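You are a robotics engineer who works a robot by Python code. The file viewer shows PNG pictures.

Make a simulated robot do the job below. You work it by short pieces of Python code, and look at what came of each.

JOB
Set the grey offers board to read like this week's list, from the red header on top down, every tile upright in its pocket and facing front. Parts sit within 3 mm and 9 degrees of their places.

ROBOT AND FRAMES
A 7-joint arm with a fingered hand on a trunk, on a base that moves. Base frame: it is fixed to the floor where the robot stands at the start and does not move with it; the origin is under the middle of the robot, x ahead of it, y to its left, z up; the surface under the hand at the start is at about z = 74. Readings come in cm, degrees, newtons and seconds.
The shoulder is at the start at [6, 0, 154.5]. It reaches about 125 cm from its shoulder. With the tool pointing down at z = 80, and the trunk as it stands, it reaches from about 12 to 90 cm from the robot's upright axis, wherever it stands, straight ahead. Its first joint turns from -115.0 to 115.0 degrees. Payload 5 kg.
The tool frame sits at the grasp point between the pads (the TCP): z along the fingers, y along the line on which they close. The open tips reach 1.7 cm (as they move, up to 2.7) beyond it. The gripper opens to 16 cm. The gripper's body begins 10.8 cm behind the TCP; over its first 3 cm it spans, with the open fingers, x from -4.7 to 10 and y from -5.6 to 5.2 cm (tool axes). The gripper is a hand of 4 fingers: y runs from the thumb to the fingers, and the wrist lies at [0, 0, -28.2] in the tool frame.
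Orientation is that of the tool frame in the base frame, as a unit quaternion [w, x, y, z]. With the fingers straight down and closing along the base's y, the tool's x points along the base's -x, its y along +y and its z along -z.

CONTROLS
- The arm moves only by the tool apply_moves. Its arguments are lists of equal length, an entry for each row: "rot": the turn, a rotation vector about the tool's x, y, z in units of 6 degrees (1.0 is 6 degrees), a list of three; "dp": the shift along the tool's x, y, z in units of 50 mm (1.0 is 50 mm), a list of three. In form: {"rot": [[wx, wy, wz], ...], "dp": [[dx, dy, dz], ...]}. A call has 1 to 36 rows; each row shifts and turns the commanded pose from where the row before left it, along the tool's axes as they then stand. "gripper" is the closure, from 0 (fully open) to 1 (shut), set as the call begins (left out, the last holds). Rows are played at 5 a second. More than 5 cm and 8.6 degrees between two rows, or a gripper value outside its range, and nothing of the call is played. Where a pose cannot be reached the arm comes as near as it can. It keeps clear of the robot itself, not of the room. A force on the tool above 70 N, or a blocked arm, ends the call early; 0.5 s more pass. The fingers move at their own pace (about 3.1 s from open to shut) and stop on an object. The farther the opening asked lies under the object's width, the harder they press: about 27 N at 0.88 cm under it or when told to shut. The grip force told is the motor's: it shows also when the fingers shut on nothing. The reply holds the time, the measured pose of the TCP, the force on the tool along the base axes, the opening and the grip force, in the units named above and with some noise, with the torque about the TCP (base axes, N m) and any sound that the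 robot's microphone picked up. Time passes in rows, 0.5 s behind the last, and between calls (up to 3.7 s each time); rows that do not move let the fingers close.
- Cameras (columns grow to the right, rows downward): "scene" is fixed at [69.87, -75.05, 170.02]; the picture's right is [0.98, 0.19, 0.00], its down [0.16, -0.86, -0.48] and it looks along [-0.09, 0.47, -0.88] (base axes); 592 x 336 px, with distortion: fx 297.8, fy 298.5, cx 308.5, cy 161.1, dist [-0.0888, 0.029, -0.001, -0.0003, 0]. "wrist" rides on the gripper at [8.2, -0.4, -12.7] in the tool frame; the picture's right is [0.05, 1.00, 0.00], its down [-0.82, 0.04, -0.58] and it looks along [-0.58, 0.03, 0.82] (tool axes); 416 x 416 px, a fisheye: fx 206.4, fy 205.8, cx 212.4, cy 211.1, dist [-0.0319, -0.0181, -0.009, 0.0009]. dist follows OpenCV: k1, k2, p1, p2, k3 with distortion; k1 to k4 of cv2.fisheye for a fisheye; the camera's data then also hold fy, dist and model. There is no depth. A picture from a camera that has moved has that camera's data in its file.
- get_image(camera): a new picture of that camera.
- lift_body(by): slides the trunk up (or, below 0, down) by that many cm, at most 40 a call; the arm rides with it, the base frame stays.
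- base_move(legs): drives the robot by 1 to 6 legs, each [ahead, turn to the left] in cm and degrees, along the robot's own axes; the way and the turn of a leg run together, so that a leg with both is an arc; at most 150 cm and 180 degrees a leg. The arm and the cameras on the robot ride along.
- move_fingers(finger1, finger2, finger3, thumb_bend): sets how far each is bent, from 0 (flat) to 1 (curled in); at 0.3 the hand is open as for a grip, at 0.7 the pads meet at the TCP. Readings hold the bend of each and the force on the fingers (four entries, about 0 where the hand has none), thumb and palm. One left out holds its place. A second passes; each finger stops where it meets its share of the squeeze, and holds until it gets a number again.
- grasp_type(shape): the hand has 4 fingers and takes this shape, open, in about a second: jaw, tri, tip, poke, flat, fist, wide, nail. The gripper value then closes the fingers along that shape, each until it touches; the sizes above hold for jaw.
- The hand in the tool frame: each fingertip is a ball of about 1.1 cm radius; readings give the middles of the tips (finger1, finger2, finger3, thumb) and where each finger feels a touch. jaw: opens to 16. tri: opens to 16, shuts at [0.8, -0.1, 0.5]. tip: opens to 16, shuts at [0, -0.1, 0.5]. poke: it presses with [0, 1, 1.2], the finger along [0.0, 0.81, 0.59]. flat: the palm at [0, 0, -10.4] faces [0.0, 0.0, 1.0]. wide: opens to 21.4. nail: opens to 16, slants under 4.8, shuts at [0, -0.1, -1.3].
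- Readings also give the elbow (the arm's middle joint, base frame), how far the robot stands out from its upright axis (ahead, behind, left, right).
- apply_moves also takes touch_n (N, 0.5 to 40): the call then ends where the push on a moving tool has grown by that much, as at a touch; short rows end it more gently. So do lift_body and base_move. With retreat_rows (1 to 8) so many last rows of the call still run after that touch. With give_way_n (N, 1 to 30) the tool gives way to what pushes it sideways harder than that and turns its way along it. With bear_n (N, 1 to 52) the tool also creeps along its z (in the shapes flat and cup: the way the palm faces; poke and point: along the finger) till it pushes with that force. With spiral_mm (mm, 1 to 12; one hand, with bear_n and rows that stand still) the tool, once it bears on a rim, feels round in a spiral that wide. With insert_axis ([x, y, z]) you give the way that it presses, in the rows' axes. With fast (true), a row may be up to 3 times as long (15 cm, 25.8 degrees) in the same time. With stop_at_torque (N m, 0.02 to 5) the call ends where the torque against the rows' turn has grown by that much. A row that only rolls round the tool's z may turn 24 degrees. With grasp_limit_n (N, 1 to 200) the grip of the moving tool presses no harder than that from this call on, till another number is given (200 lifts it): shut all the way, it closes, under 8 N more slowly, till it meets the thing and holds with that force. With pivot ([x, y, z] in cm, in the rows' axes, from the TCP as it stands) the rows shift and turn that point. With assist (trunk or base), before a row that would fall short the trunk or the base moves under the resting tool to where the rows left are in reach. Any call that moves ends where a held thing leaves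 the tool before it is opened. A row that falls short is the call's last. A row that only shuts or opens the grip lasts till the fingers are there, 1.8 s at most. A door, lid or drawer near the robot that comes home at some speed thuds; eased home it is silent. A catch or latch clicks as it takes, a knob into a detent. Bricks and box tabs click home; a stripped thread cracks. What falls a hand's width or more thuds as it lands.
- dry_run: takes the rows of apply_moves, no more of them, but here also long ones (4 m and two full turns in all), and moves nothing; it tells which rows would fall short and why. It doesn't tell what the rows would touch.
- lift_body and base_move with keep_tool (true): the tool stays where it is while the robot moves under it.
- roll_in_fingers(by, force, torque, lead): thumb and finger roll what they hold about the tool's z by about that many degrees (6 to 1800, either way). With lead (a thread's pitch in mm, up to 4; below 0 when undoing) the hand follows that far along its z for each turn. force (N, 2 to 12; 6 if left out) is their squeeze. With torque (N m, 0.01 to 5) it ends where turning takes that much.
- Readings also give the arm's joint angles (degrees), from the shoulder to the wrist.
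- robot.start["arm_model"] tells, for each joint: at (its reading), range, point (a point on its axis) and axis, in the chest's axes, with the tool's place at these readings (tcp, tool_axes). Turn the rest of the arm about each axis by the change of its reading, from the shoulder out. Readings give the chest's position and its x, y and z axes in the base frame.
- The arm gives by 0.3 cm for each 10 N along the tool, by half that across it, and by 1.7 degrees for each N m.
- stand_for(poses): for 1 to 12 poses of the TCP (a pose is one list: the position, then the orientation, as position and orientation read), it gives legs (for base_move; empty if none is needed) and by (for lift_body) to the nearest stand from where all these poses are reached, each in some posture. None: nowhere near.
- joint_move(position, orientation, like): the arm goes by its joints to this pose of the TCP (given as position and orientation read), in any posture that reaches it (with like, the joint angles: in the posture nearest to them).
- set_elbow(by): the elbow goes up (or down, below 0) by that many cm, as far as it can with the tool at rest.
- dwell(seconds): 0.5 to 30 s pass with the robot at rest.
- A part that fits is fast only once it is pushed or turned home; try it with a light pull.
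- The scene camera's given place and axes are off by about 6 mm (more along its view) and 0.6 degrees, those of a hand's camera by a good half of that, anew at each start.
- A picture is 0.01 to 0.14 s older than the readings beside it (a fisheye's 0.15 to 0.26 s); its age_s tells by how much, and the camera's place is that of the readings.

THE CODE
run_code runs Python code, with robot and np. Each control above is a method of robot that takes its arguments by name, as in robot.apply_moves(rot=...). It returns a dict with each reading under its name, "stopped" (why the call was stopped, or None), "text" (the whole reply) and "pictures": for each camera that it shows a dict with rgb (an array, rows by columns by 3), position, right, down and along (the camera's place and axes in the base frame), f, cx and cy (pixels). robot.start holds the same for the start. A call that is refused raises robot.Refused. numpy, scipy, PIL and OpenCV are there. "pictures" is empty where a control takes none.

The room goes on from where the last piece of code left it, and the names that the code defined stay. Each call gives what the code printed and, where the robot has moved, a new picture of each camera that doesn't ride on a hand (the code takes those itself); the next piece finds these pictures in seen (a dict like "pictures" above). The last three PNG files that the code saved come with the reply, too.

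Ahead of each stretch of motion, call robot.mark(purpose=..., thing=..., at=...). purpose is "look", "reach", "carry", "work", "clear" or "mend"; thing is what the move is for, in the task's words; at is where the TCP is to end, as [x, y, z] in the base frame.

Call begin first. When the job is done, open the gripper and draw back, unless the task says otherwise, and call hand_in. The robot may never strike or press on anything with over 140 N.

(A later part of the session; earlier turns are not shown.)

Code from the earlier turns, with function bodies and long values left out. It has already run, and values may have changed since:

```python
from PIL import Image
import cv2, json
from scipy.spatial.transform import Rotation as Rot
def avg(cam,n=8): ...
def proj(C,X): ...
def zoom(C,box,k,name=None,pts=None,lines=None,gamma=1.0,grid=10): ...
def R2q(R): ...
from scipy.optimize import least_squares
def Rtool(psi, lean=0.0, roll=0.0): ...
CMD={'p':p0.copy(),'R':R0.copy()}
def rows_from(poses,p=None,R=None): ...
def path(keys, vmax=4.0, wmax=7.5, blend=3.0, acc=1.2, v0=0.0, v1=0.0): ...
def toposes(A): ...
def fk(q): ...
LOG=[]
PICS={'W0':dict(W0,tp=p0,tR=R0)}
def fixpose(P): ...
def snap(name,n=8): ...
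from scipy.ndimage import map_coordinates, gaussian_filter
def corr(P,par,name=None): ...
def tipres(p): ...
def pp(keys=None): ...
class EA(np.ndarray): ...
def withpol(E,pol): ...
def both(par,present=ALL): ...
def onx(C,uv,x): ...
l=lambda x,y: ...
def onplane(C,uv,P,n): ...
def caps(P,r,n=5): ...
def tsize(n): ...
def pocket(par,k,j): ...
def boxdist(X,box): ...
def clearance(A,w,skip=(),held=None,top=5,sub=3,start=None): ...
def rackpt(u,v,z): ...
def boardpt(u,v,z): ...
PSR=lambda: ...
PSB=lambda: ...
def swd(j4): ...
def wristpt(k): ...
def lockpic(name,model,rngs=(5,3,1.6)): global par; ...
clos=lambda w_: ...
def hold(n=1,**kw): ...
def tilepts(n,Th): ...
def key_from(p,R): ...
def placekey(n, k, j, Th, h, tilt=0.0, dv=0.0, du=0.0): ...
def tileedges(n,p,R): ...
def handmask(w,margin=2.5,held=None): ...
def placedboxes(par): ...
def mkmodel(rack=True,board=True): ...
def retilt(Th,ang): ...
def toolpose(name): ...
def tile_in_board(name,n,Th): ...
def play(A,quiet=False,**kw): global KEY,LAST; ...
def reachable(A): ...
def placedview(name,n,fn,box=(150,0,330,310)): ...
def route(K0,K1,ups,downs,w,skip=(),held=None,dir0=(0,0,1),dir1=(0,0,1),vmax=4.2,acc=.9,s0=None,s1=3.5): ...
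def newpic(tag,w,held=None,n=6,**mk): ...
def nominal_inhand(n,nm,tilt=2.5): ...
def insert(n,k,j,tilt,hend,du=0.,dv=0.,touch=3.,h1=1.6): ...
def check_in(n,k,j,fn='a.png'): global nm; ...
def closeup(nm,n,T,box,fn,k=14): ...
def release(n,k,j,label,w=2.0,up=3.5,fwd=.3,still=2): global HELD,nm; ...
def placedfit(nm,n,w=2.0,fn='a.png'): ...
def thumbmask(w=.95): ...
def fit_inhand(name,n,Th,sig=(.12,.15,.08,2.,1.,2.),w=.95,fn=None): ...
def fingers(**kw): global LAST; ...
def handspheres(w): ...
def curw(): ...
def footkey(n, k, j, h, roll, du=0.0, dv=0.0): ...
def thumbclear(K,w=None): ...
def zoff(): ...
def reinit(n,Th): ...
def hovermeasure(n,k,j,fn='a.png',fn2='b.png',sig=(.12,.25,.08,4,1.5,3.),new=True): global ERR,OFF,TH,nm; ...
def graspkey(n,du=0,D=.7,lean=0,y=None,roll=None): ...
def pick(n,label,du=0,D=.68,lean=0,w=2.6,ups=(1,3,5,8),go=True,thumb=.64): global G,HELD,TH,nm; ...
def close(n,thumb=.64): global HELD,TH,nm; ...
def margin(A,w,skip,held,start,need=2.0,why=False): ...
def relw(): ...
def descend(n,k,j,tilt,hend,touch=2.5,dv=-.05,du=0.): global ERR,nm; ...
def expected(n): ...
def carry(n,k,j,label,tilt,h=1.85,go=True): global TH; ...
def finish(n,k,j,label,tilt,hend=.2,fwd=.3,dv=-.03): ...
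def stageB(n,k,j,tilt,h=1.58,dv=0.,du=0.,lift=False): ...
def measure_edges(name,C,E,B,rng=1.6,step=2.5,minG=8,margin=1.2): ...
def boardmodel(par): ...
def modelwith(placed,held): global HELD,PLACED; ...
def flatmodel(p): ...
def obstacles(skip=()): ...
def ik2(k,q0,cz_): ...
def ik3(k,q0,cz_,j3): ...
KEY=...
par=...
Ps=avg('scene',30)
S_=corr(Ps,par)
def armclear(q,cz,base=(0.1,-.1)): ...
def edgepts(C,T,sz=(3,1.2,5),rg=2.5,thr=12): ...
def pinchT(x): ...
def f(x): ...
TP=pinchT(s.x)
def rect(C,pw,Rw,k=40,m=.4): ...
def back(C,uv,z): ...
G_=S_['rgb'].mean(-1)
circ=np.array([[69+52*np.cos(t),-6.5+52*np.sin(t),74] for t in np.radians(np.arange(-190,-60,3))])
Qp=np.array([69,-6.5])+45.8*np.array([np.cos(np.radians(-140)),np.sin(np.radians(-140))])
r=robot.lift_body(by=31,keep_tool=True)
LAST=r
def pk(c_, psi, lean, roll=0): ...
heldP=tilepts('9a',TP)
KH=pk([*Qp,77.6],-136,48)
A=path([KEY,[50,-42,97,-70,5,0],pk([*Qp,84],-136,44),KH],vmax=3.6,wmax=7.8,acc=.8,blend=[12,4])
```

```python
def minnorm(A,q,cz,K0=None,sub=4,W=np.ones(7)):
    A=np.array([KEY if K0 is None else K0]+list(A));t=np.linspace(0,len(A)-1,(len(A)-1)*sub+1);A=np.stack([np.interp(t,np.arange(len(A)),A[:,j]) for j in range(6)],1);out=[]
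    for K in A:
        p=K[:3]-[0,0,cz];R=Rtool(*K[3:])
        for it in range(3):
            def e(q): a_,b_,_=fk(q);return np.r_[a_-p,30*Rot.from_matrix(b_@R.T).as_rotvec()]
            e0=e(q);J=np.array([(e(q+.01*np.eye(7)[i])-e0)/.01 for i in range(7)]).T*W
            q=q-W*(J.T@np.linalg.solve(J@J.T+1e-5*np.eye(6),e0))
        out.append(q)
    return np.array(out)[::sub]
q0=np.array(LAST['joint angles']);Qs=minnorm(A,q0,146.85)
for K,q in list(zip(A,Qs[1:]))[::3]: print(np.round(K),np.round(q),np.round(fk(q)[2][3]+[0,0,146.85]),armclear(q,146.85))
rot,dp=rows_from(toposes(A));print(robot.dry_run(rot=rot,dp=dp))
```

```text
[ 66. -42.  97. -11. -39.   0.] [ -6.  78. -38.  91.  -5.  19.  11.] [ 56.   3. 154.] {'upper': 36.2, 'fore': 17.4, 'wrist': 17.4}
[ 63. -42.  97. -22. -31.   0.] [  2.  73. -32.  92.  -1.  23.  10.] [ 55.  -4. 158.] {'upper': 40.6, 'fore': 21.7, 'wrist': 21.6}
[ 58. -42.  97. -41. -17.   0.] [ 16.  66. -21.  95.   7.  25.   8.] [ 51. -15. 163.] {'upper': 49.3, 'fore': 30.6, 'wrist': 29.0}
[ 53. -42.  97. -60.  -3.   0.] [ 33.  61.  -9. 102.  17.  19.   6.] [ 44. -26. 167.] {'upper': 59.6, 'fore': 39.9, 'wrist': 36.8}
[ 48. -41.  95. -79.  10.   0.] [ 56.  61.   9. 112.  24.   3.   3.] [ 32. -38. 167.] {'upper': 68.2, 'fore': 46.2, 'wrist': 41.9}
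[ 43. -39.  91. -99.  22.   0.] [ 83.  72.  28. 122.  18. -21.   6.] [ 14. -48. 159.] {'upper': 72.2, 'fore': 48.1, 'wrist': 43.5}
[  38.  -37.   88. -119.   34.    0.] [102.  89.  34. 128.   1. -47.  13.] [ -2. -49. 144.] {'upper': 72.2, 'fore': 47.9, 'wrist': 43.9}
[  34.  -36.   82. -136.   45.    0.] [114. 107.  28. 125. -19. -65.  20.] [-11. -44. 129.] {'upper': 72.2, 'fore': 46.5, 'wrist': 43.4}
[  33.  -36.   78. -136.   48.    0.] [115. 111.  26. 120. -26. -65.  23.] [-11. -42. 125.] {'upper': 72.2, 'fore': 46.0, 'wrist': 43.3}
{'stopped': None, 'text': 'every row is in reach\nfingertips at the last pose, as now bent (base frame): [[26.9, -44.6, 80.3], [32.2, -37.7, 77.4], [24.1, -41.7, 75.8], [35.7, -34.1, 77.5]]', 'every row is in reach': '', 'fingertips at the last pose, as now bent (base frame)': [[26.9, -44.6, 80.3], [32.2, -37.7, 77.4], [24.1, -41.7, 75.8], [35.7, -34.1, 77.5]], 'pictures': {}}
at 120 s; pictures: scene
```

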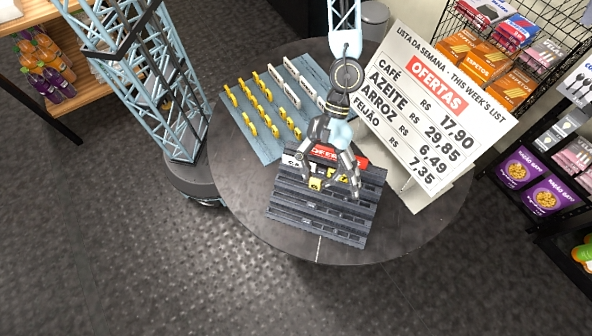

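```python
for mid,bl in (([45,-39,94,-125,-28,0],[10,3]),([43,-38,92,-136,-32,0],[8,3]),([43,-38,92,-140,-35,0],[5,3])):
    A=path([KEY,mid,pk([*Qp,82],-136,42),KH],vmax=3.6,wmax=8.2,acc=.9,blend=bl)
    Qs=minnorm(A,q0,146.85,sub=2);print(mid,len(A),clearance(A,(2.72,2.25,10.3),held=heldP,top=8)[4:])
    for K,q in list(zip(A,Qs[1:]))[::4]+[(A[-1],Qs[-1])]: print('  ',np.round(K),np.round(q),np.round(fk(q)[2][3]+[0,0,146.85]))
print(back(S_,np.array([80,143.]),0),back(S_,np.array([135,30.]),60))
```

```text
[45, -39, 94, -125, -28, 0] 27 [(4.65, 'f1', 'table', 27.0), (7.04, 'thumb', 'PCAFE', 12.0), (7.04, 'tile', 'PCAFE', 11.3), (7.76, 'cam', 'PHDR', 3.7)]
   [ 66. -42.  97. -11. -40.   0.] [ -7.  79. -39.  91.  -5.  19.  12.] [ 56.   3. 153.]
   [ 61. -41.  96. -36. -37.   0.] [ -2.  79. -37.  86.   4.  35.  20.] [ 56.  -1. 153.]
   [ 55. -40.  95. -68. -34.   0.] [  5.  79. -35.  82.  15.  50.  33.] [ 55.  -7. 153.]
   [  50.  -40.   95. -100.  -31.    0.] [ 13.  78. -34.  85.  28.  56.  46.] [ 54. -14. 154.]
   [  43.  -38.   92. -126.  -15.    0.] [ 23.  70. -26. 103.  48.  34.  44.] [ 50. -21. 160.]
   [  38.  -37.   87. -132.   17.    0.] [ 83.  79.  29. 124.  28. -40.  27.] [ 14. -49. 153.]
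   [  34.  -36.   80. -136.   45.    0.] [100. 102.  22. 123. -19. -70.  37.] [ -0. -48. 133.]
   [  33.  -36.   78. -136.   48.    0.] [100. 105.  21. 120. -23. -71.  38.] [ -1. -47. 130.]
[43, -38, 92, -136, -32, 0] 29 [(4.65, 'f1', 'table', 29.0), (5.94, 'thumb', 'PCAFE', 12.3), (6.26, 'tile', 'PCAFE', 11.7), (6.7, 'cam', 'PHDR', 8.0)]
   [ 66. -42.  97. -11. -40.   0.] [ -7.  79. -39.  91.  -5.  19.  12.] [ 56.   3. 153.]
   [ 61. -41.  96. -35. -38.   0.] [ -3.  80. -37.  85.   4.  36.  21.] [ 56.  -0. 152.]
   [ 56. -40.  95. -67. -36.   0.] [  4.  81. -36.  81.  15.  52.  35.] [ 56.  -6. 151.]
   [ 50. -39.  93. -99. -34.   0.] [ 12.  81. -35.  81.  27.  60.  48.] [ 54. -13. 151.]
   [  44.  -38.   92. -130.  -29.    0.] [ 20.  78. -33.  90.  41.  56.  57.] [ 52. -19. 154.]
   [  39.  -37.   88. -136.    1.    0.] [ 62.  69.  14. 117.  67. -14.  13.] [ 29. -42. 161.]
   [  35.  -36.   84. -136.   33.    0.] [ 93.  92.  27. 128.   1. -61.  36.] [  5. -50. 141.]
   [  33.  -36.   78. -136.   48.    0.] [ 98. 105.  20. 120. -23. -72.  40.] [  0. -47. 130.]
   [  33.  -36.   78. -136.   48.    0.] [ 98. 105.  20. 120. -23. -72.  40.] [  0. -47. 130.]
[43, -38, 92, -140, -35, 0] 30 [(4.65, 'f1', 'table', 30.0), (5.9, 'thumb', 'PCAFE', 12.7), (6.26, 'tile', 'PCAFE', 11.7), (6.44, 'cam', 'PHDR', 8.0)]
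   [ 66. -42.  97. -11. -40.   0.] [ -7.  79. -39.  91.  -5.  19.  12.] [ 56.   3. 153.]
   [ 61. -41.  96. -36. -39.   0.] [ -3.  80. -38.  85.   4.  37.  21.] [ 56.   0. 152.]
   [ 56. -40.  95. -68. -38.   0.] [  4.  82. -37.  79.  15.  54.  35.] [ 56.  -6. 150.]
   [  50.  -39.   94. -100.  -37.    0.] [ 12.  82. -36.  78.  26.  64.  49.] [ 54. -13. 150.]
   [  44.  -38.   92. -131.  -35.    0.] [ 21.  81. -34.  84.  39.  65.  61.] [ 52. -20. 151.]
   [  40.  -37.   89. -139.   -7.    0.] [ 31.  70. -18. 111.  67.  20.  33.] [ 46. -26. 160.]
   [  36.  -36.   85. -137.   25.    0.] [ 88.  86.  28. 127.  14. -52.  36.] [ 10. -50. 147.]
   [  33.  -36.   79. -136.   47.    0.] [ 96. 103.  19. 121. -21. -73.  42.] [  2. -48. 132.]
   [  33.  -36.   78. -136.   48.    0.] [ 96. 104.  19. 120. -23. -73.  42.] [  2. -47. 131.]
[-105.68   -3.18] [-54.02  46.1 ]
at 120 s; pictures: none, as the robot has not moved
```

```python
KH=pk([*Qp,77.4],-136,48)
A=path([KEY,[45,-39,94,-125,-28,0],pk([*Qp,82],-136,42),KH],vmax=3.6,wmax=7.8,acc=.8,blend=[10,3])
print(len(A))
if reachable(A):
    robot.mark(purpose='mend',thing='fallen 9',at=pk([*Qp,75.5],-136,48)[:3].tolist())
    r=play(A);print(r['elbow'])
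    PB2=snap('F3',6);Ps=avg('scene',6);S_=corr(Ps,par)
    zoom(PB2,(0,0,416,416),2.2,'a.png',gamma=.8,grid=20)
    zoom(S_,(175,110,295,230),7,'b.png',gamma=.7)
```

```text
29
t 127.2 STOP: stopped in row 27: the held thing left the tool; the commanded pose is p [34.74, -36.41, 83.01] err [ 0.31 -0.28 -0.18] F [0.9, -0.6, 0.0] w 1.04 ff [0.0, 0.0, 0.1, 0.0, 0.1, 0.1]
   j [92.9, 93.1, 24.5, 126.7, -4.8, -63.1, 39.2] tips [[3.0, 12.39, -1.41], [-0.03, 1.39, 0.7], [-3.0, 12.44, -1.45], [0.03, -2.06, 0.46]] 
[5.25, -49.79, 140.47]
at 127 s; pictures: scene, a.png, b.png
```

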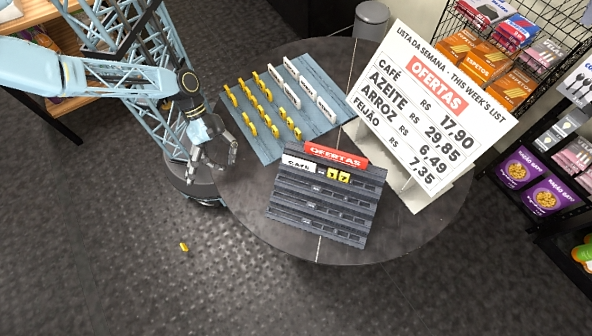

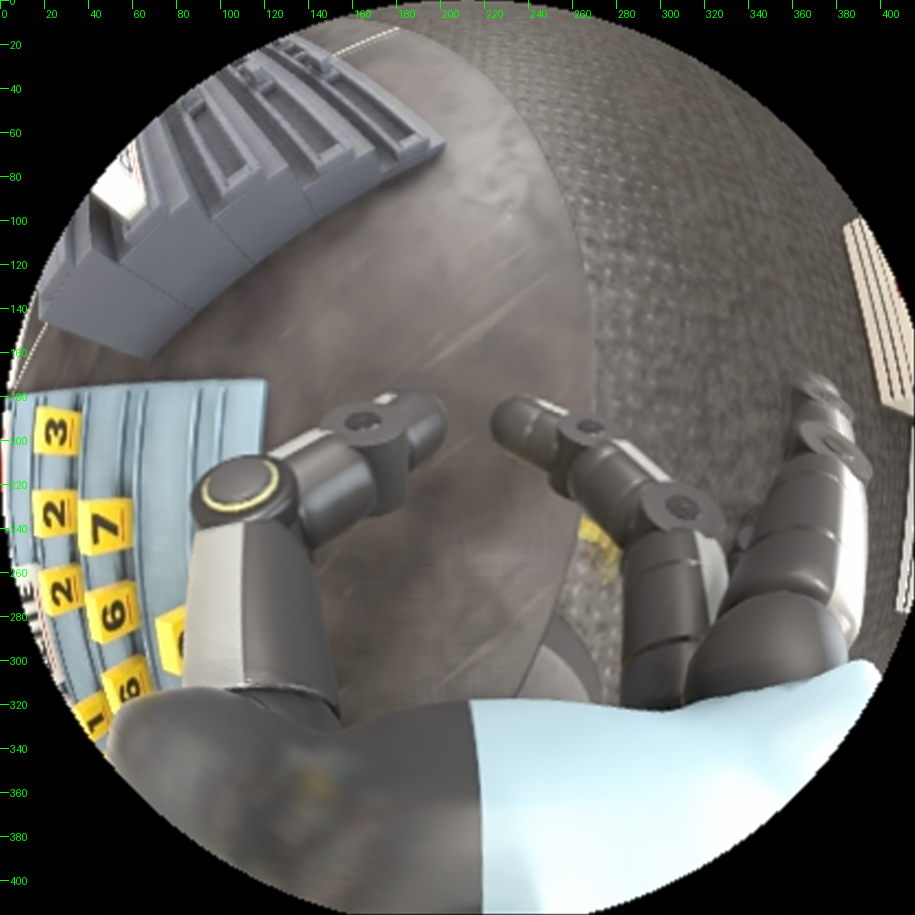

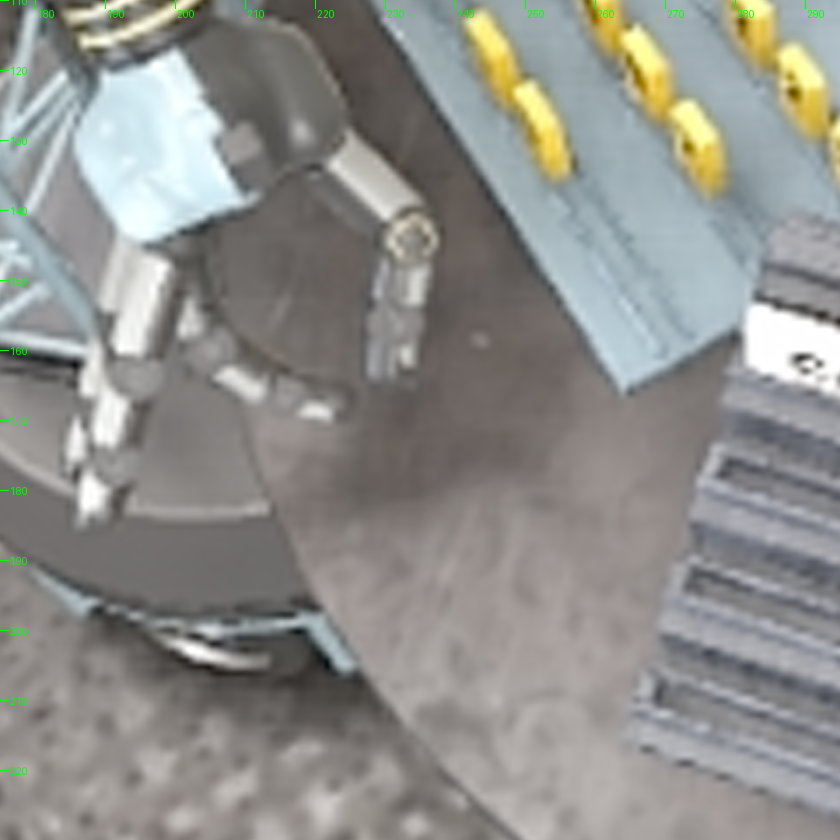

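```python
print(LAST['text'])
Ps=avg('scene',16);S_=corr(Ps,par);PICS['S2']=Ps
Y=Ps['rgb'][...,0]+Ps['rgb'][...,1]-2*Ps['rgb'][...,2]
sub=Y[200:336,100:300];m=sub>80;yy,xx=np.nonzero(m);w_=sub[m];uv=np.array([(xx*w_).sum()/w_.sum()+100,(yy*w_).sum()/w_.sum()+200]);print(uv,m.sum(),back(S_,uv,1.0),back(S_,uv,2.5))
zoom(S_,(int(uv[0])-15,int(uv[1])-15,int(uv[0])+15,int(uv[1])+15),25,'a.png',gamma=.9,grid=5)
zoom(S_,(0,0,592,336),2.4,'b.png',gamma=.7,grid=50)
PB2=snap('F3',10)
zoom(PB2,(230,200,320,290),9,'c.png',gamma=.8)
```

```text
time: 127.2
position: [34.74, -36.41, 83.01]
orientation: [0.119, 0.877, -0.367, 0.288]
contact_force: [0.9, -0.6, 0.0]
wrist_torque: [0.0, -0.02, 0.01]
gripper_width: 1.04
gripper_force: 0.1
shape: tip
bend: [0.02, 0.68, 0.02, 0.66]
finger forces: [0.0, 0.0, 0.1, 0.0, 0.1, 0.1]
fingertips: [[3.0, 12.39, -1.41], [-0.03, 1.39, 0.7], [-3.0, 12.44, -1.45], [0.03, -2.06, 0.46]]
joint angles: [92.9, 93.1, 24.5, 126.7, -4.8, -63.1, 39.2]
elbow: [5.25, -49.79, 140.47]
joints allow a turn about the tool's z of: [20.0, -250.0]
trunk travel left (down, up): [-82.5, 16.5]
robot x, y, heading: [0.19, -0.5, -0.1]
stands out: [39.3, 31.0, 35.0, 58.1]
chest position: [-0.07, -0.04, 146.98]
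chest axes: [[1.0, 0.0, 0.0001], [0.0, 1.0, 0.0002], [-0.0001, -0.0002, 1.0]]
stopped in row 27: the held thing left the tool; the commanded pose is now the measured one
[160.89 261.81] 76 [-15.37 -65.27] [-14.61 -65.36]
at 128 s; pictures: a.png, b.png, c.png
```

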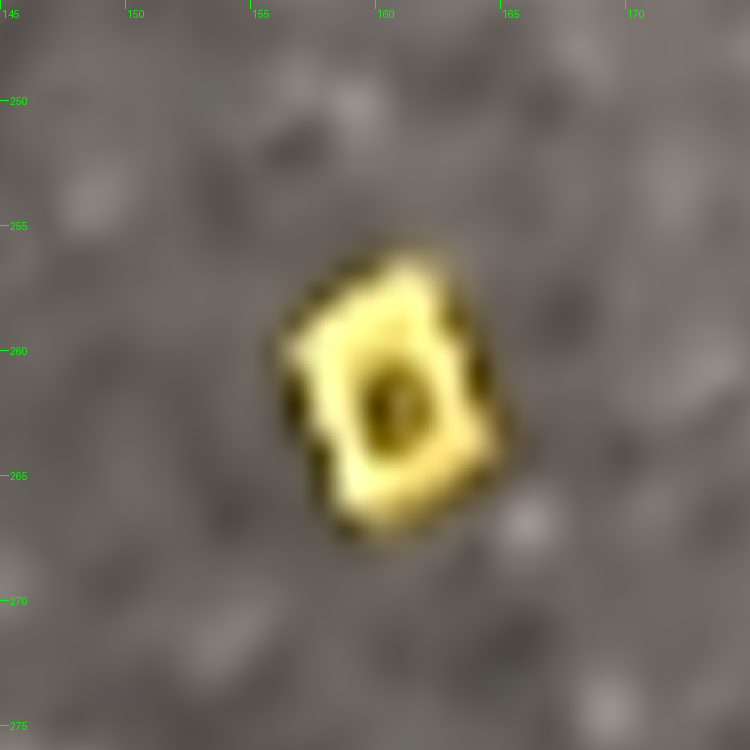

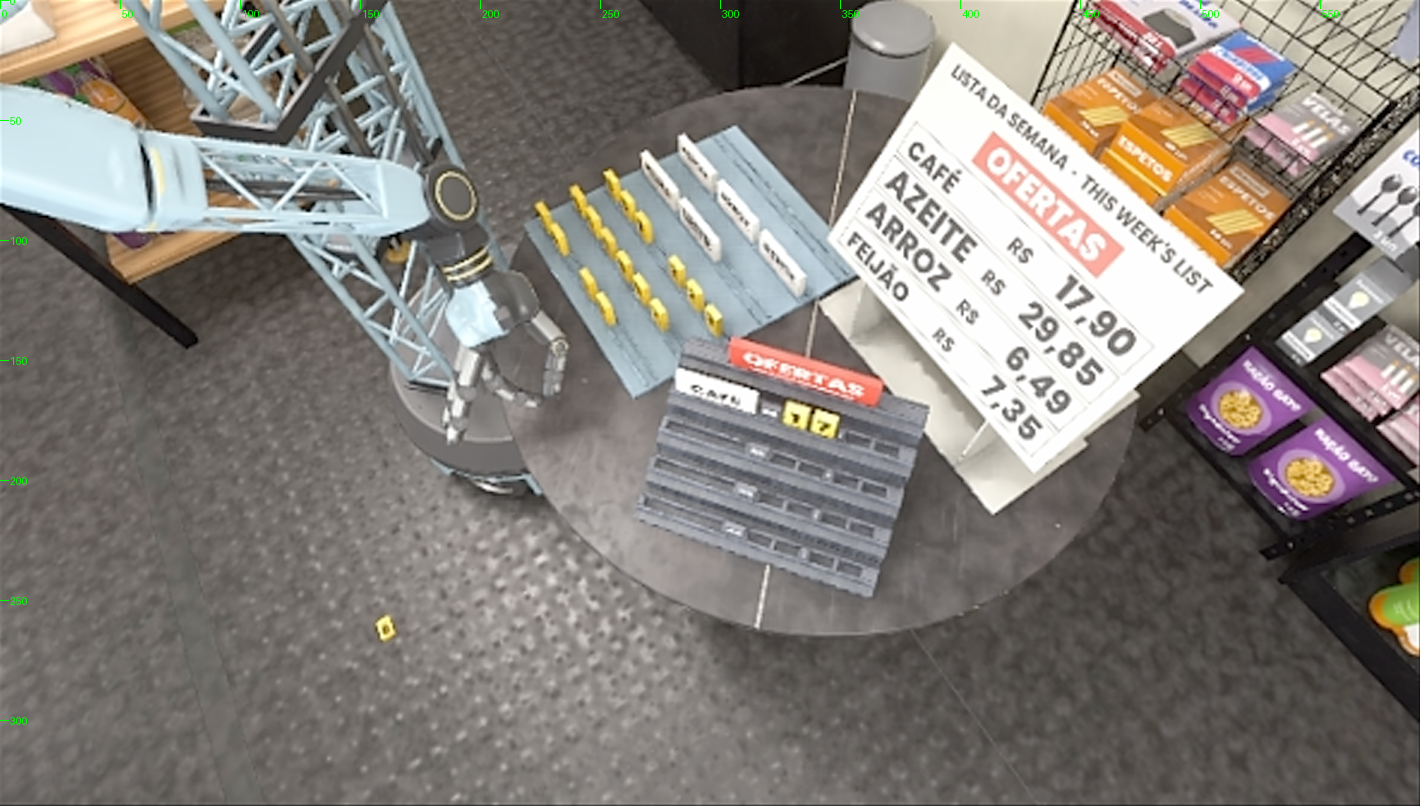

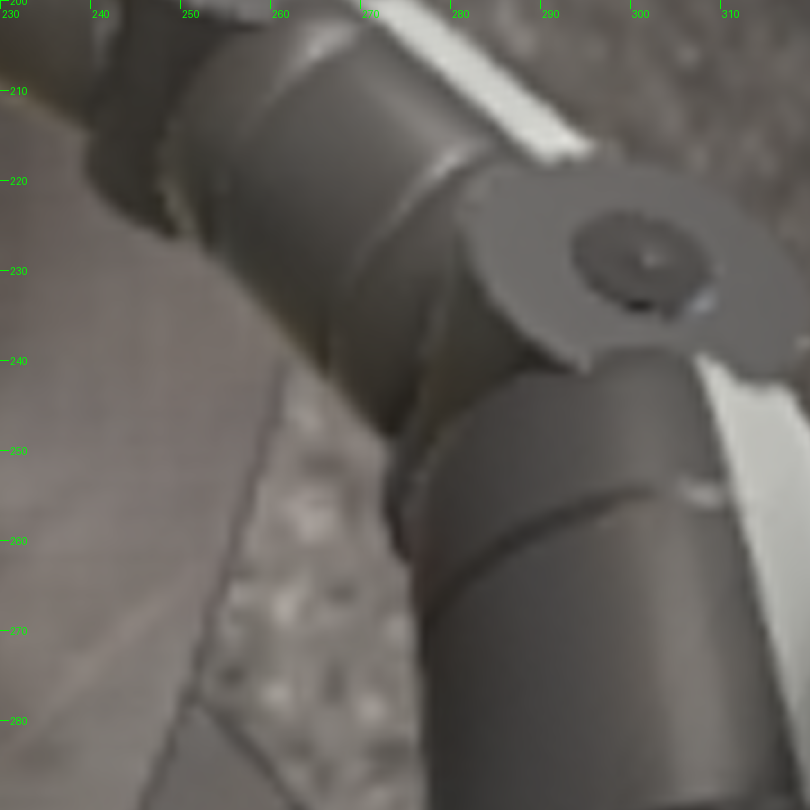

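```python
for i,r in enumerate(LOG[-9:]): print(len(LOG)-9+i,r['time'],list(r.get('pictures',{}).keys()),r['chest position'],r['stands out'])
e1=back(S_,np.array([158.8,258.3]),1.2);e2=back(S_,np.array([162.3,265.7]),1.2);print(e1,e2,np.degrees(np.arctan2(*(e2-e1)[::-1])))
cands=[r for r in LOG if abs(r['chest position'][2]-116)<1 and 'scene' in r.get('pictures',{})]
print(len(cands))
if cands:
    P_=dict(cands[-1]['pictures']['scene']);P_['rgb']=P_['rgb'].astype(float);Cc=corr(P_,par)
    zoom(Cc,(60,0,280,220),4.5,'a.png',gamma=.8,grid=10)
zoom(S_,(0,0,280,220),3.6,'b.png',gamma=.7,grid=10)
```

```text
38 85.5 [] [0.02, 0.04, 154.32] [87.9, 31.0, 35.0, 51.2]
39 89.3 [] [0.04, 0.04, 154.3] [79.3, 31.0, 35.0, 59.6]
40 105.3 [] [0.07, -0.04, 116.04] [89.1, 31.0, 35.0, 77.9]
41 107.3 [] [0.07, -0.05, 116.04] [89.5, 31.0, 35.0, 78.6]
42 109.4 [] [0.06, -0.03, 116.04] [88.7, 31.0, 35.0, 78.3]
43 110.6 [] [0.08, -0.06, 116.04] [89.0, 31.0, 35.0, 78.2]
44 115.3 [] [-0.05, 0.03, 116.1] [78.2, 31.0, 35.0, 47.6]
45 120.3 [] [0.06, 0.02, 146.85] [78.7, 31.0, 35.0, 47.5]
46 127.2 [] [-0.07, -0.04, 146.98] [39.3, 31.0, 35.0, 58.1]
[-17.21 -63.74] [-13.66 -67.08] -43.26309344694063
0
at 128 s; pictures: b.png
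```

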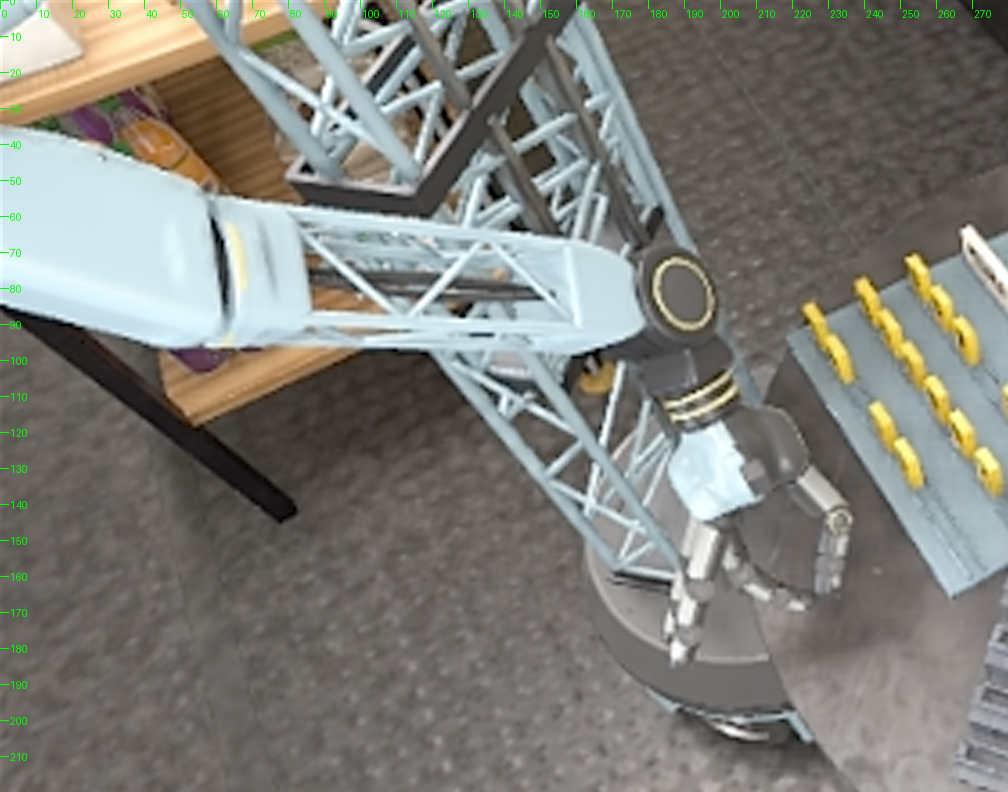

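```python
for i in (41,42,43,44,45):
    r=LOG[i];R_=Rot.from_quat(np.roll(r['orientation'],-1)).as_matrix();print(r['time'],r['stopped'],r.get('touch'))
    for f_,t_ in zip(r['fingertips'],r.get('touch') or [None]*4):
        if t_ is not None: print('    centre',np.array(r['position'])+R_@f_,'touch',np.array(r['position'])+R_@t_,'dist',np.linalg.norm(np.array(f_)-t_))
print({k:round(par[k],2) for k in ('fx','fy','fa','fz','fl','fw')})
for z in (88,94,100): print(z,back(S_,np.array([172,47.]),z),back(S_,np.array([213,0.]),z),back(S_,np.array([177,58.]),z-6))
for z in (20,25,30,35): print('shelf',z,back(S_,np.array([53,117.]),z),back(S_,np.array([100,98.]),z))
T9=np.array([-15.4,-65.4])
def R2pose(K): return list(map(float,K[:3]))+list(map(float,R2q(Rtool(*K[3:]))))
Ks=[pk([*T9,1.3],-133,-35),pk([*T9,3.5],-133,55),np.r_[T9,4.5,137,0,0]]
print(robot.stand_for(poses=[R2pose(K) for K in Ks])['text'])
```

```text
107.3 stopped in row 7: the force on the tool changed by as much as was asked; the commanded pose now lies on the row's line, as far along as the tool got [None, None, None, [-0.81, -3.8, 1.97]]
    centre [ 76.5  -54.89  75.7 ] touch [ 76.67 -54.16  74.03] dist 1.8219220619993601
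109.4 None [None, [-0.13, 1.25, 0.7], None, [-0.4, -2.15, 1.07]]
    centre [ 80.12 -58.48  75.27] touch [ 79.5  -57.88  75.12] dist 0.8749857141690941
    centre [ 76.63 -55.13  75.51] touch [ 77.2  -55.36  74.69] dist 1.031600697944704
110.6 None [None, [-0.13, 1.41, 0.76], None, [-0.25, -1.6, 0.6]]
    centre [ 80.38 -58.55  76.52] touch [ 79.78 -57.96  76.36] dist 0.855336191213724
    centre [ 76.77 -55.13  76.79] touch [ 77.54 -55.94  76.38] dist 1.1913437790998869
115.3 None [None, [-0.11, 1.38, 0.68], None, [-0.37, -1.65, 0.66]]
    centre [ 68.24 -42.95  96.34] touch [ 67.38 -42.88  96.4 ] dist 0.8658521813797091
    centre [ 63.4  -41.83  96.54] touch [ 64.36 -42.54  96.58] dist 1.1977478866606281
120.3 None [None, [-0.26, 1.4, 0.81], None, [-0.24, -1.59, 0.67]]
    centre [ 68.17 -42.77  96.32] touch [ 67.29 -42.9   96.38] dist 0.8875246475450699
    centre [ 63.33 -41.65  96.52] touch [ 64.37 -42.28  96.47] dist 1.214660446379975
{'fx': 78.69, 'fy': -56.8, 'fa': 44.45, 'fz': 74.95, 'fl': 5.12, 'fw': 3.03}
88 [-1.64  7.77] [ 4.07 39.95] [-1.93  7.92]
94 [3.64 1.68] [ 8.92 31.49] [3.   2.23]
100 [ 8.92 -4.42] [13.78 23.02] [ 7.94 -3.46]
shelf 20 [-114.67    2.89] [-90.78  23.01]
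shelf 25 [-108.49    0.28] [-85.4   19.73]
shelf 30 [-102.31   -2.32] [-80.02  16.45]
shelf 35 [-96.13  -4.93] [-74.64  13.17]
legs: [[0.0, -90.0], [15.0, 0.0], [0.0, 90.0]]
by: -80.0
at 128 s; pictures: scene
```

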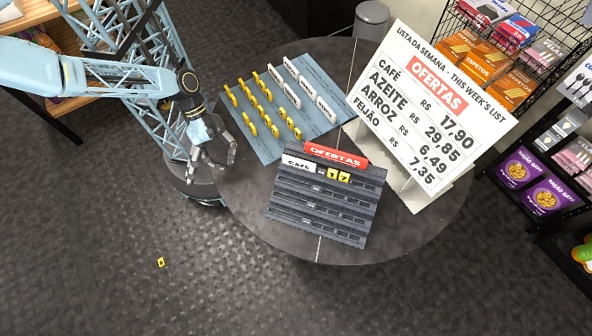

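```python
def sync(r,sag=.12):
    global KEY,LAST
    LAST=r;LOG.append(r);R_=Rot.from_quat(np.roll(r['orientation'],-1)).as_matrix()
    KEY=key_from(np.array(r['position'])+[0,0,sag],R_);CMD['p'],CMD['R']=toposes([KEY])[0]
    print('t',r['time'],r['stopped'],'KEY',KEY,'base',r['robot x, y, heading'],'chest',r['chest position'],'j',r['joint angles'],'F',r['contact_force'])
robot.mark(purpose='mend',thing='fallen 9',at=[-14.3,-44.7,83.])
r=robot.base_move(legs=[[-15,-45]]);sync(r)
r=robot.grasp_type(shape='nail');LAST=r;LOG.append(r);print(r['text'])
```

```text
t 130.4 None KEY [ -14.54  -44.59   83.06 -179.92   36.18   -0.28] base [-13.41, 5.68, -44.6] chest [-13.6, 5.5, 147.02] j [92.6, 93.1, 24.3, 126.7, -4.7, -63.3, 39.1] F [-0.1, 0.9, -1.2]
time: 131.3
position: [-14.58, -44.57, 82.96]
orientation: [0.221, 0.673, -0.671, 0.218]
contact_force: [-0.5, 0.1, -0.4]
wrist_torque: [-0.04, 0.02, -0.01]
gripper_width: 15.87
gripper_force: 0.0
shape: nail
bend: [0.04, 0.32, 0.04, 0.31]
finger forces: [0.0, 0.0, 0.0, 0.0, 0.1, 0.0]
fingertips: [[3.01, 12.22, -1.27], [-0.05, 8.51, 0.75], [-3.02, 12.16, -1.16], [-0.02, -8.61, 0.68]]
joint angles: [92.6, 93.1, 24.3, 126.7, -4.6, -63.3, 39.0]
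elbow: [-44.65, -33.6, 140.42]
trunk travel left (down, up): [-82.5, 16.5]
robot x, y, heading: [-13.4, 5.67, -44.6]
stands out: [43.2, 31.0, 35.0, 58.1]
chest position: [-13.65, 5.54, 147.02]
chest axes: [[0.7112, -0.703, 0.0], [0.703, 0.7112, 0.0002], [-0.0002, -0.0001, 1.0]]
at 131 s; pictures: scene
```

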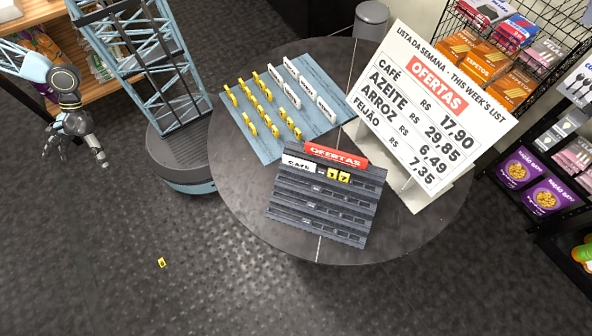

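```python
Pw=snap('F4',12);Cw=corr(Pw,par);Ps=avg('scene',16);S_=corr(Ps,par)
def rectfloor(C,c_,half=5,k=50,z=1.2):
    xs=np.arange(-half,half,1/k);X,Y=np.meshgrid(xs,-xs);Q=np.stack([X+c_[0],Y+c_[1],np.full_like(X,z)],-1).reshape(-1,3);uv=proj(C,Q).reshape(X.shape+(2,)).astype(np.float32)
    return np.clip(cv2.remap(C['rgb'].astype(np.float32),uv[...,0],uv[...,1],cv2.INTER_CUBIC),0,255).astype(np.uint8)
print(proj(Cw,np.r_[T9,1.2]))
Image.fromarray(np.concatenate([rectfloor(Cw,T9),rectfloor(S_,T9)],1)).save('a.png')
zoom(Cw,(0,0,416,416),2,'b.png',gamma=.8,grid=20)
```

```text
[211.94 168.46]
at 131 s; pictures: a.png, b.png
```

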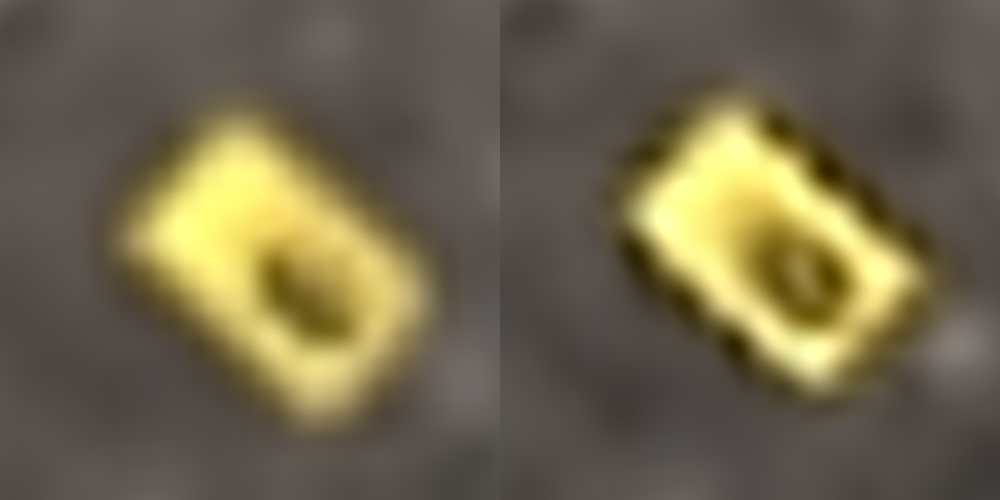

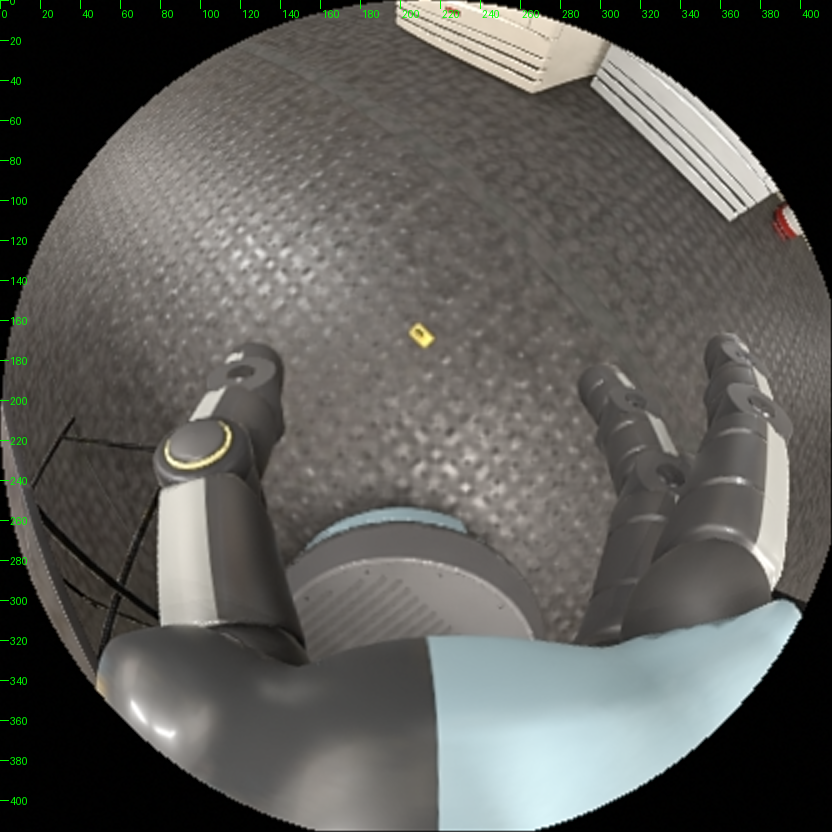

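```python
def toch(K,base=None):
    b_=LAST['robot x, y, heading'] if base is None else base;c_=np.array(LAST['chest position'][:2]) if base is None else np.array(base[:2]);a_=np.radians(-b_[2])
    d=np.array(K[:2])-c_;return np.r_[np.cos(a_)*d[0]-np.sin(a_)*d[1],np.sin(a_)*d[0]+np.cos(a_)*d[1],K[2],K[3]-b_[2],K[4],K[5]]
T9=np.array([-14.9,-65.7]);hd=-42.;eh=np.array([np.cos(np.radians(hd)),np.sin(np.radians(hd))]);Pp=T9+1.2*eh
KA=np.r_[Pp,78,hd-90,-8,0]
A=path([KEY,KA],vmax=4,wmax=7.8,acc=.9);print(len(A),reachable(A))
q0=np.array(LAST['joint angles']);Qs=minnorm([toch(K) for K in A],q0,147,K0=toch(KEY),sub=2);print(np.round(Qs[-1]))
for cz in (80,):
    seq=[np.r_[Pp,11,hd-90,-8,0],np.r_[Pp,.5,hd-90,-8,0],np.r_[Pp,7,hd-90,20,0],np.r_[Pp,7,hd-90,80,0],np.r_[Pp,3.7,hd-90,80,0],np.r_[Pp,10,hd-90,70,0],np.r_[Pp,10,hd-180,0,0],np.r_[Pp,4.5,hd-180,0,0]]
    q=Qs[-1]
    for K0_,K1_ in zip(seq[:-1],seq[1:]):
        B=[toch(K0_+(K1_-K0_)*t) for t in np.linspace(0,1,9)[1:]];q=minnorm(B,q,cz,K0=toch(K0_),sub=1)[-1];print(np.round(K1_),np.round(q),np.round(fk(q)[2][3]+[0,0,cz]),np.round(fk(q)[2][5]+[0,0,cz]))
```

```text
13 True
[ 37.  86. -14.  75.  20.  27.  30.]
[ -14.  -67.    0. -132.   -8.    0.] [ 38.  98. -15.  60.  20.  29.  33.] [ 44. -31.  69.] [ 54. -51.  28.]
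[ -14.  -67.    7. -132.   20.    0.] [71. 90. 19. 82. 13.  2.  2.] [ 24. -47.  76.] [ 41. -52.  33.]
[ -14.  -67.    7. -132.   80.    0.] [117. 139.  69.  59. -12.  43. -44.] [ -5. -30.  41.] [ 23. -53.  12.]
[ -14.  -67.    4. -132.   80.    0.] [113. 141.  72.  51. -11.  47. -47.] [ -2. -29.  40.] [ 23. -53.   9.]
[ -14.  -67.   10. -132.   70.    0.] [119. 129.  61.  73. -14.  27. -35.] [ -9. -35.  47.] [ 24. -53.  20.]
[ -14.  -67.   10. -222.    0.    0.] [ 92. 116.  71.  79.  67. -68.  -7.] [  9. -44.  57.] [ 50. -52.  38.]
[ -14.  -67.    4. -222.    0.    0.] [ 90. 119.  70.  72.  66. -64.  -9.] [ 10. -43.  54.] [ 50. -52.  33.]
at 131 s; pictures: scene
```

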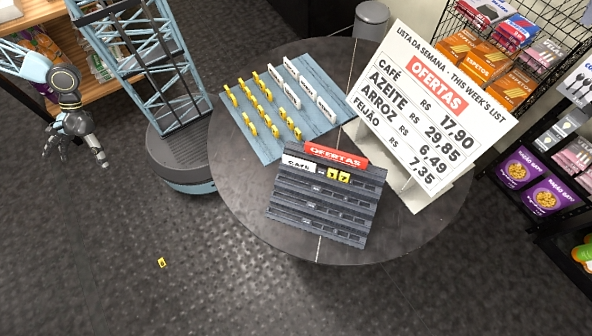

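```python
qA=Qs[-1]
def simseq(seq,q,cz,verbose=False,nn=7):
    out=[]
    for K0_,K1_ in zip(seq[:-1],seq[1:]):
        B=[toch(K0_+(K1_-K0_)*t) for t in np.linspace(0,1,nn+1)[1:]];q=minnorm(B,q,cz,K0=toch(K0_),sub=1)[-1];out.append(q)
        if verbose: print('   ',np.round(K1_),np.round(q),np.round(fk(q)[2][3]+[0,0,cz]))
    return out
for cz in (67,78):
  for ps,S2 in ((-132,Pp),(-105,Pp+[8,0]),(-85,Pp+[14,4]),(-160,Pp+[0,-8])):
    seq=[np.r_[Pp,cz-69,hd-90,-8,0],np.r_[Pp,.5,hd-90,-8,0],np.r_[Pp,5,hd-90,0,0],np.r_[S2,7,ps,80,0],np.r_[S2,3.7,ps,80,0],np.r_[S2,10,ps,70,0],np.r_[S2,10,ps-90,0,0],np.r_[S2,4.5,ps-90,0,0]]
    o_=simseq(seq,qA,cz);print(cz,ps,'stand',np.round(o_[3]),np.round(fk(o_[3])[2][3]+[0,0,cz]),'regrip',np.round(o_[-1]),np.round(fk(o_[-1])[2][3]+[0,0,cz]))
```

```text
67 -132 stand [124. 131.  63.  77. -11.  33. -38.] [-11. -32.  33.] regrip [ 91. 104.  65.  86.  76. -65.  -2.] [  9. -48.  53.]
67 -105 stand [100. 122.  59.  60.  -2.  56. -41.] [  2. -41.  39.] regrip [ 65.  82.  31.  86. 111. -33. -25.] [ 29. -44.  70.]
67 -85 stand [ 88. 119.  55.  52.  -2.  72. -43.] [ 11. -42.  41.] regrip [ -6. 102. -62.  92. 104.  63.  39.] [55.  2. 55.]
67 -160 stand [130. 152.  77.  82. -40.   7. -24.] [ -5. -20.  23.] regrip [ 86. 125.  99.  71.  54. -86.   9.] [ 13. -41.  39.]
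78 -132 stand [115. 140.  70.  56. -11.  44. -45.] [ -4. -30.  39.] regrip [ 90. 117.  69.  74.  67. -64.  -8.] [ 10. -44.  54.]
78 -105 stand [ 85. 133.  66.  29.  -1.  72. -47.] [ 13. -35.  43.] regrip [ 65.  95.  32.  75. 105. -34. -25.] [ 29. -44.  70.]
78 -85 stand [ 71. 133.  67.  17.  -6.  88. -48.] [ 21. -32.  43.] regrip [ 24.  89. -18.  81.  60.  21.  48.] [ 51. -21.  75.]
78 -160 stand [117. 162.  98.  63. -35.  22. -41.] [  2. -16.  31.] regrip [ 80. 133. 105.  57.  47. -78.   1.] [ 17. -36.  45.]
at 131 s; pictures: none, as the robot has not moved
```

```python
KA=np.r_[Pp,86,hd-90,-8,0]
A=path([KEY,KA],vmax=4,wmax=7.8,acc=.9)
if reachable(A):
    robot.mark(purpose='mend',thing='fallen 9',at=[float(Pp[0]),float(Pp[1]),9.])
    r=play(A,gripper=clos(4.2));print(r['bend'],r['elbow'],r['stands out'])
    if not r['stopped']:
        z0=r['chest position'][2]
        r=robot.lift_body(by=-40);LAST=r;LOG.append(r);print(r['stopped'],r['position'],r['chest position'],r['contact_force'])
        Ps=avg('scene',4);zoom(corr(Ps,par),(0,0,400,336),2.6,'a.png',gamma=.7,grid=50)
        Pw=snap('F5',6);zoom(Pw,(0,0,416,416),2,'b.png',gamma=.8,grid=20);print(r['fingertips'],r['bend'],r['gripper_width'])
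```

```text
t 134.5   p [-13.97, -66.57, 85.82] err [ 0.04 -0.07 -0.18] F [-0.2, -0.8, 0.7] w 4.48 ff [0.1, 0.1, 0.1, 0.1, 0.1, 0.1]
   j [37.3, 77.2, -13.6, 82.2, 17.5, 27.8, 30.4] tips [[3.11, 12.04, -1.01], [-0.07, 3.0, -1.2], [-3.0, 11.9, -0.98], [0.05, -3.59, -1.3]] 
[0.04, 0.65, 0.05, 0.47] [-3.35, -48.03, 153.91] [63.0, 31.0, 35.0, 65.1]
None [-14.1, -66.61, 50.75] [-13.65, 5.5, 112.23] [0.2, 0.5, 0.8]
[[2.97, 12.4, -1.5], [0.02, 3.1, -1.26], [-2.97, 12.56, -1.49], [0.06, -3.29, -1.4]] [0.02, 0.64, 0.02, 0.5] 4.03
at 139 s; pictures: scene, a.png, b.png
```

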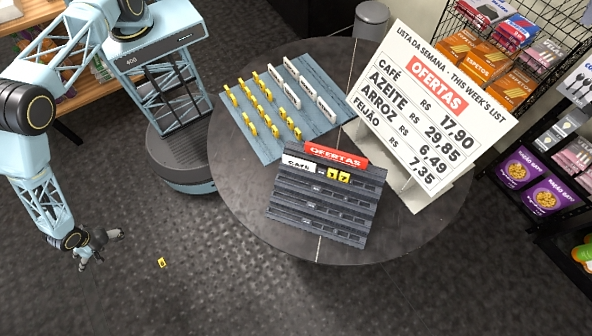

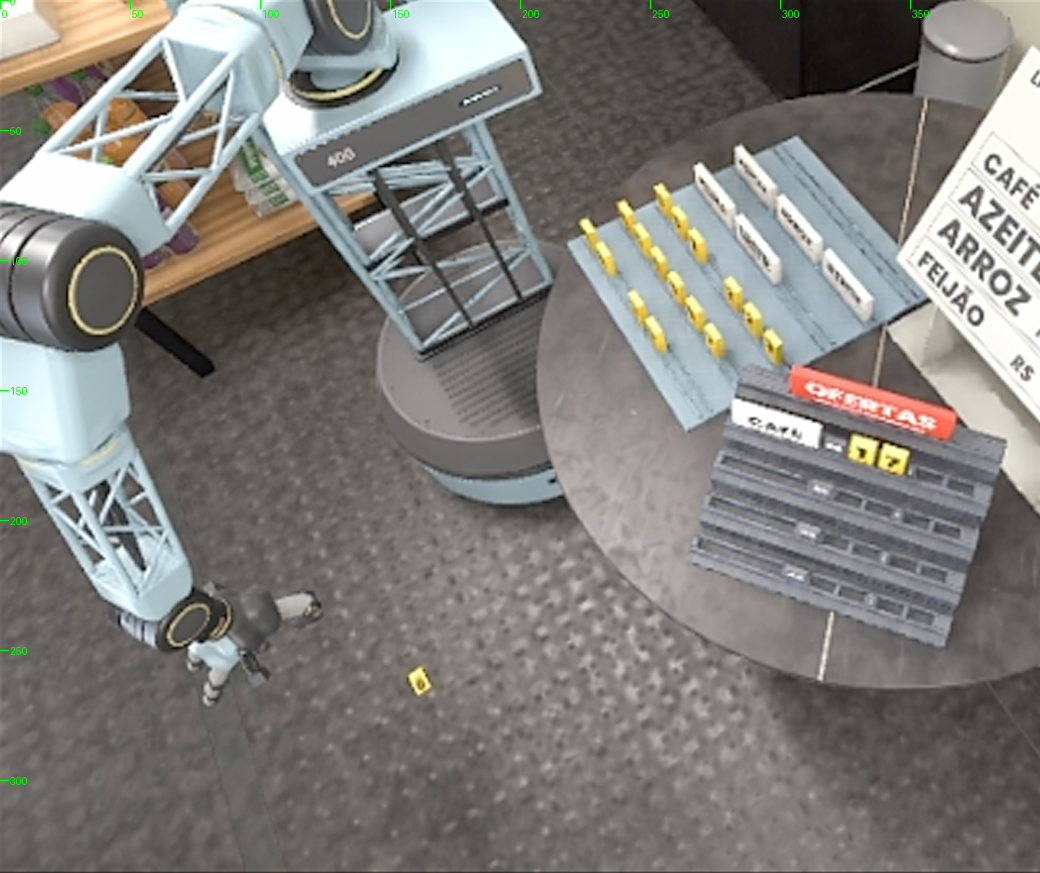

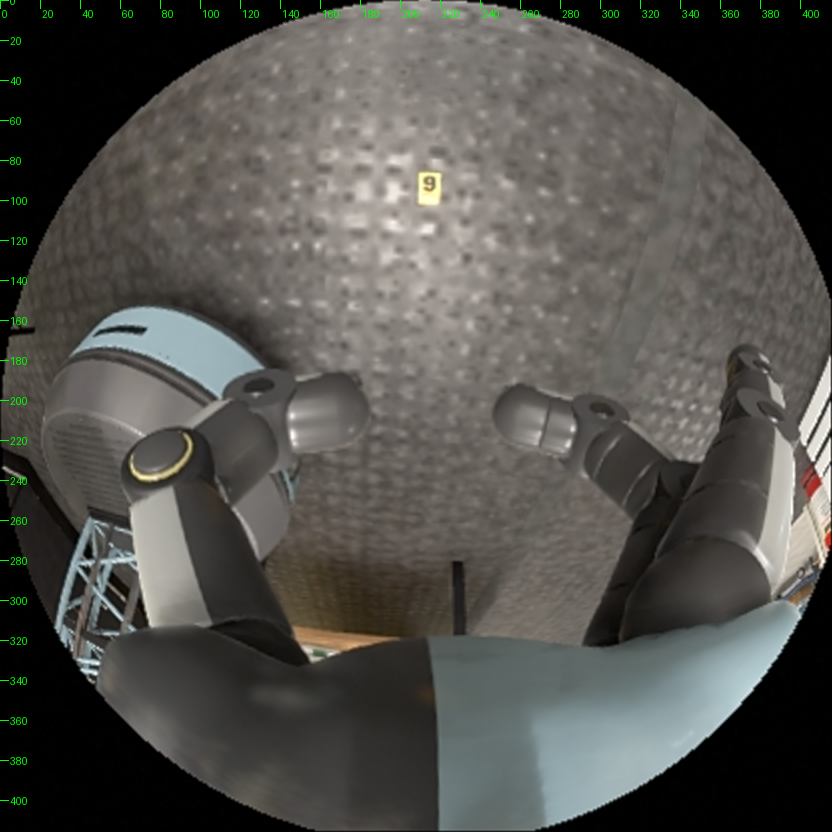

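```python
print(LAST['text']);print(PICS['F5']['tp']);P_=fixpose(avg('wrist',2));print(P_['tp'])
Cw=corr(PICS['F5'],par)
Image.fromarray(rectfloor(corr(fixpose(avg('wrist',8)),par),T9)).save('a.png')
```

```text
time: 139.3
position: [-14.1, -66.61, 50.75]
orientation: [-0.025, 0.931, -0.359, -0.062]
contact_force: [0.2, 0.5, 0.8]
wrist_torque: [-0.01, 0.03, -0.01]
gripper_width: 4.03
gripper_force: 0.1
shape: nail
bend: [0.02, 0.64, 0.02, 0.5]
finger forces: [0.1, 0.1, 0.0, 0.0, 0.0, 0.0]
fingertips: [[2.97, 12.4, -1.5], [0.02, 3.1, -1.26], [-2.97, 12.56, -1.49], [0.06, -3.29, -1.4]]
joint angles: [37.1, 77.4, -14.0, 82.2, 18.4, 27.8, 29.8]
elbow: [-3.15, -47.85, 118.82]
out of reach, approached as far as the arm can: row 1 (row 1: the arm would meet the robot's body; short by 4.9 cm and 0.0 degrees)
trunk travel left (down, up): [-47.4, 51.6]
robot x, y, heading: [-13.4, 5.67, -44.6]
stands out: [63.0, 31.0, 35.0, 65.7]
chest position: [-13.65, 5.5, 112.23]
chest axes: [[0.7112, -0.703, -0.0002], [0.703, 0.7112, 0.0002], [0.0, -0.0003, 1.0]]
[-13.87 -66.34  50.82]
[-13.87 -66.34  50.82]
at 139 s; pictures: a.png
```

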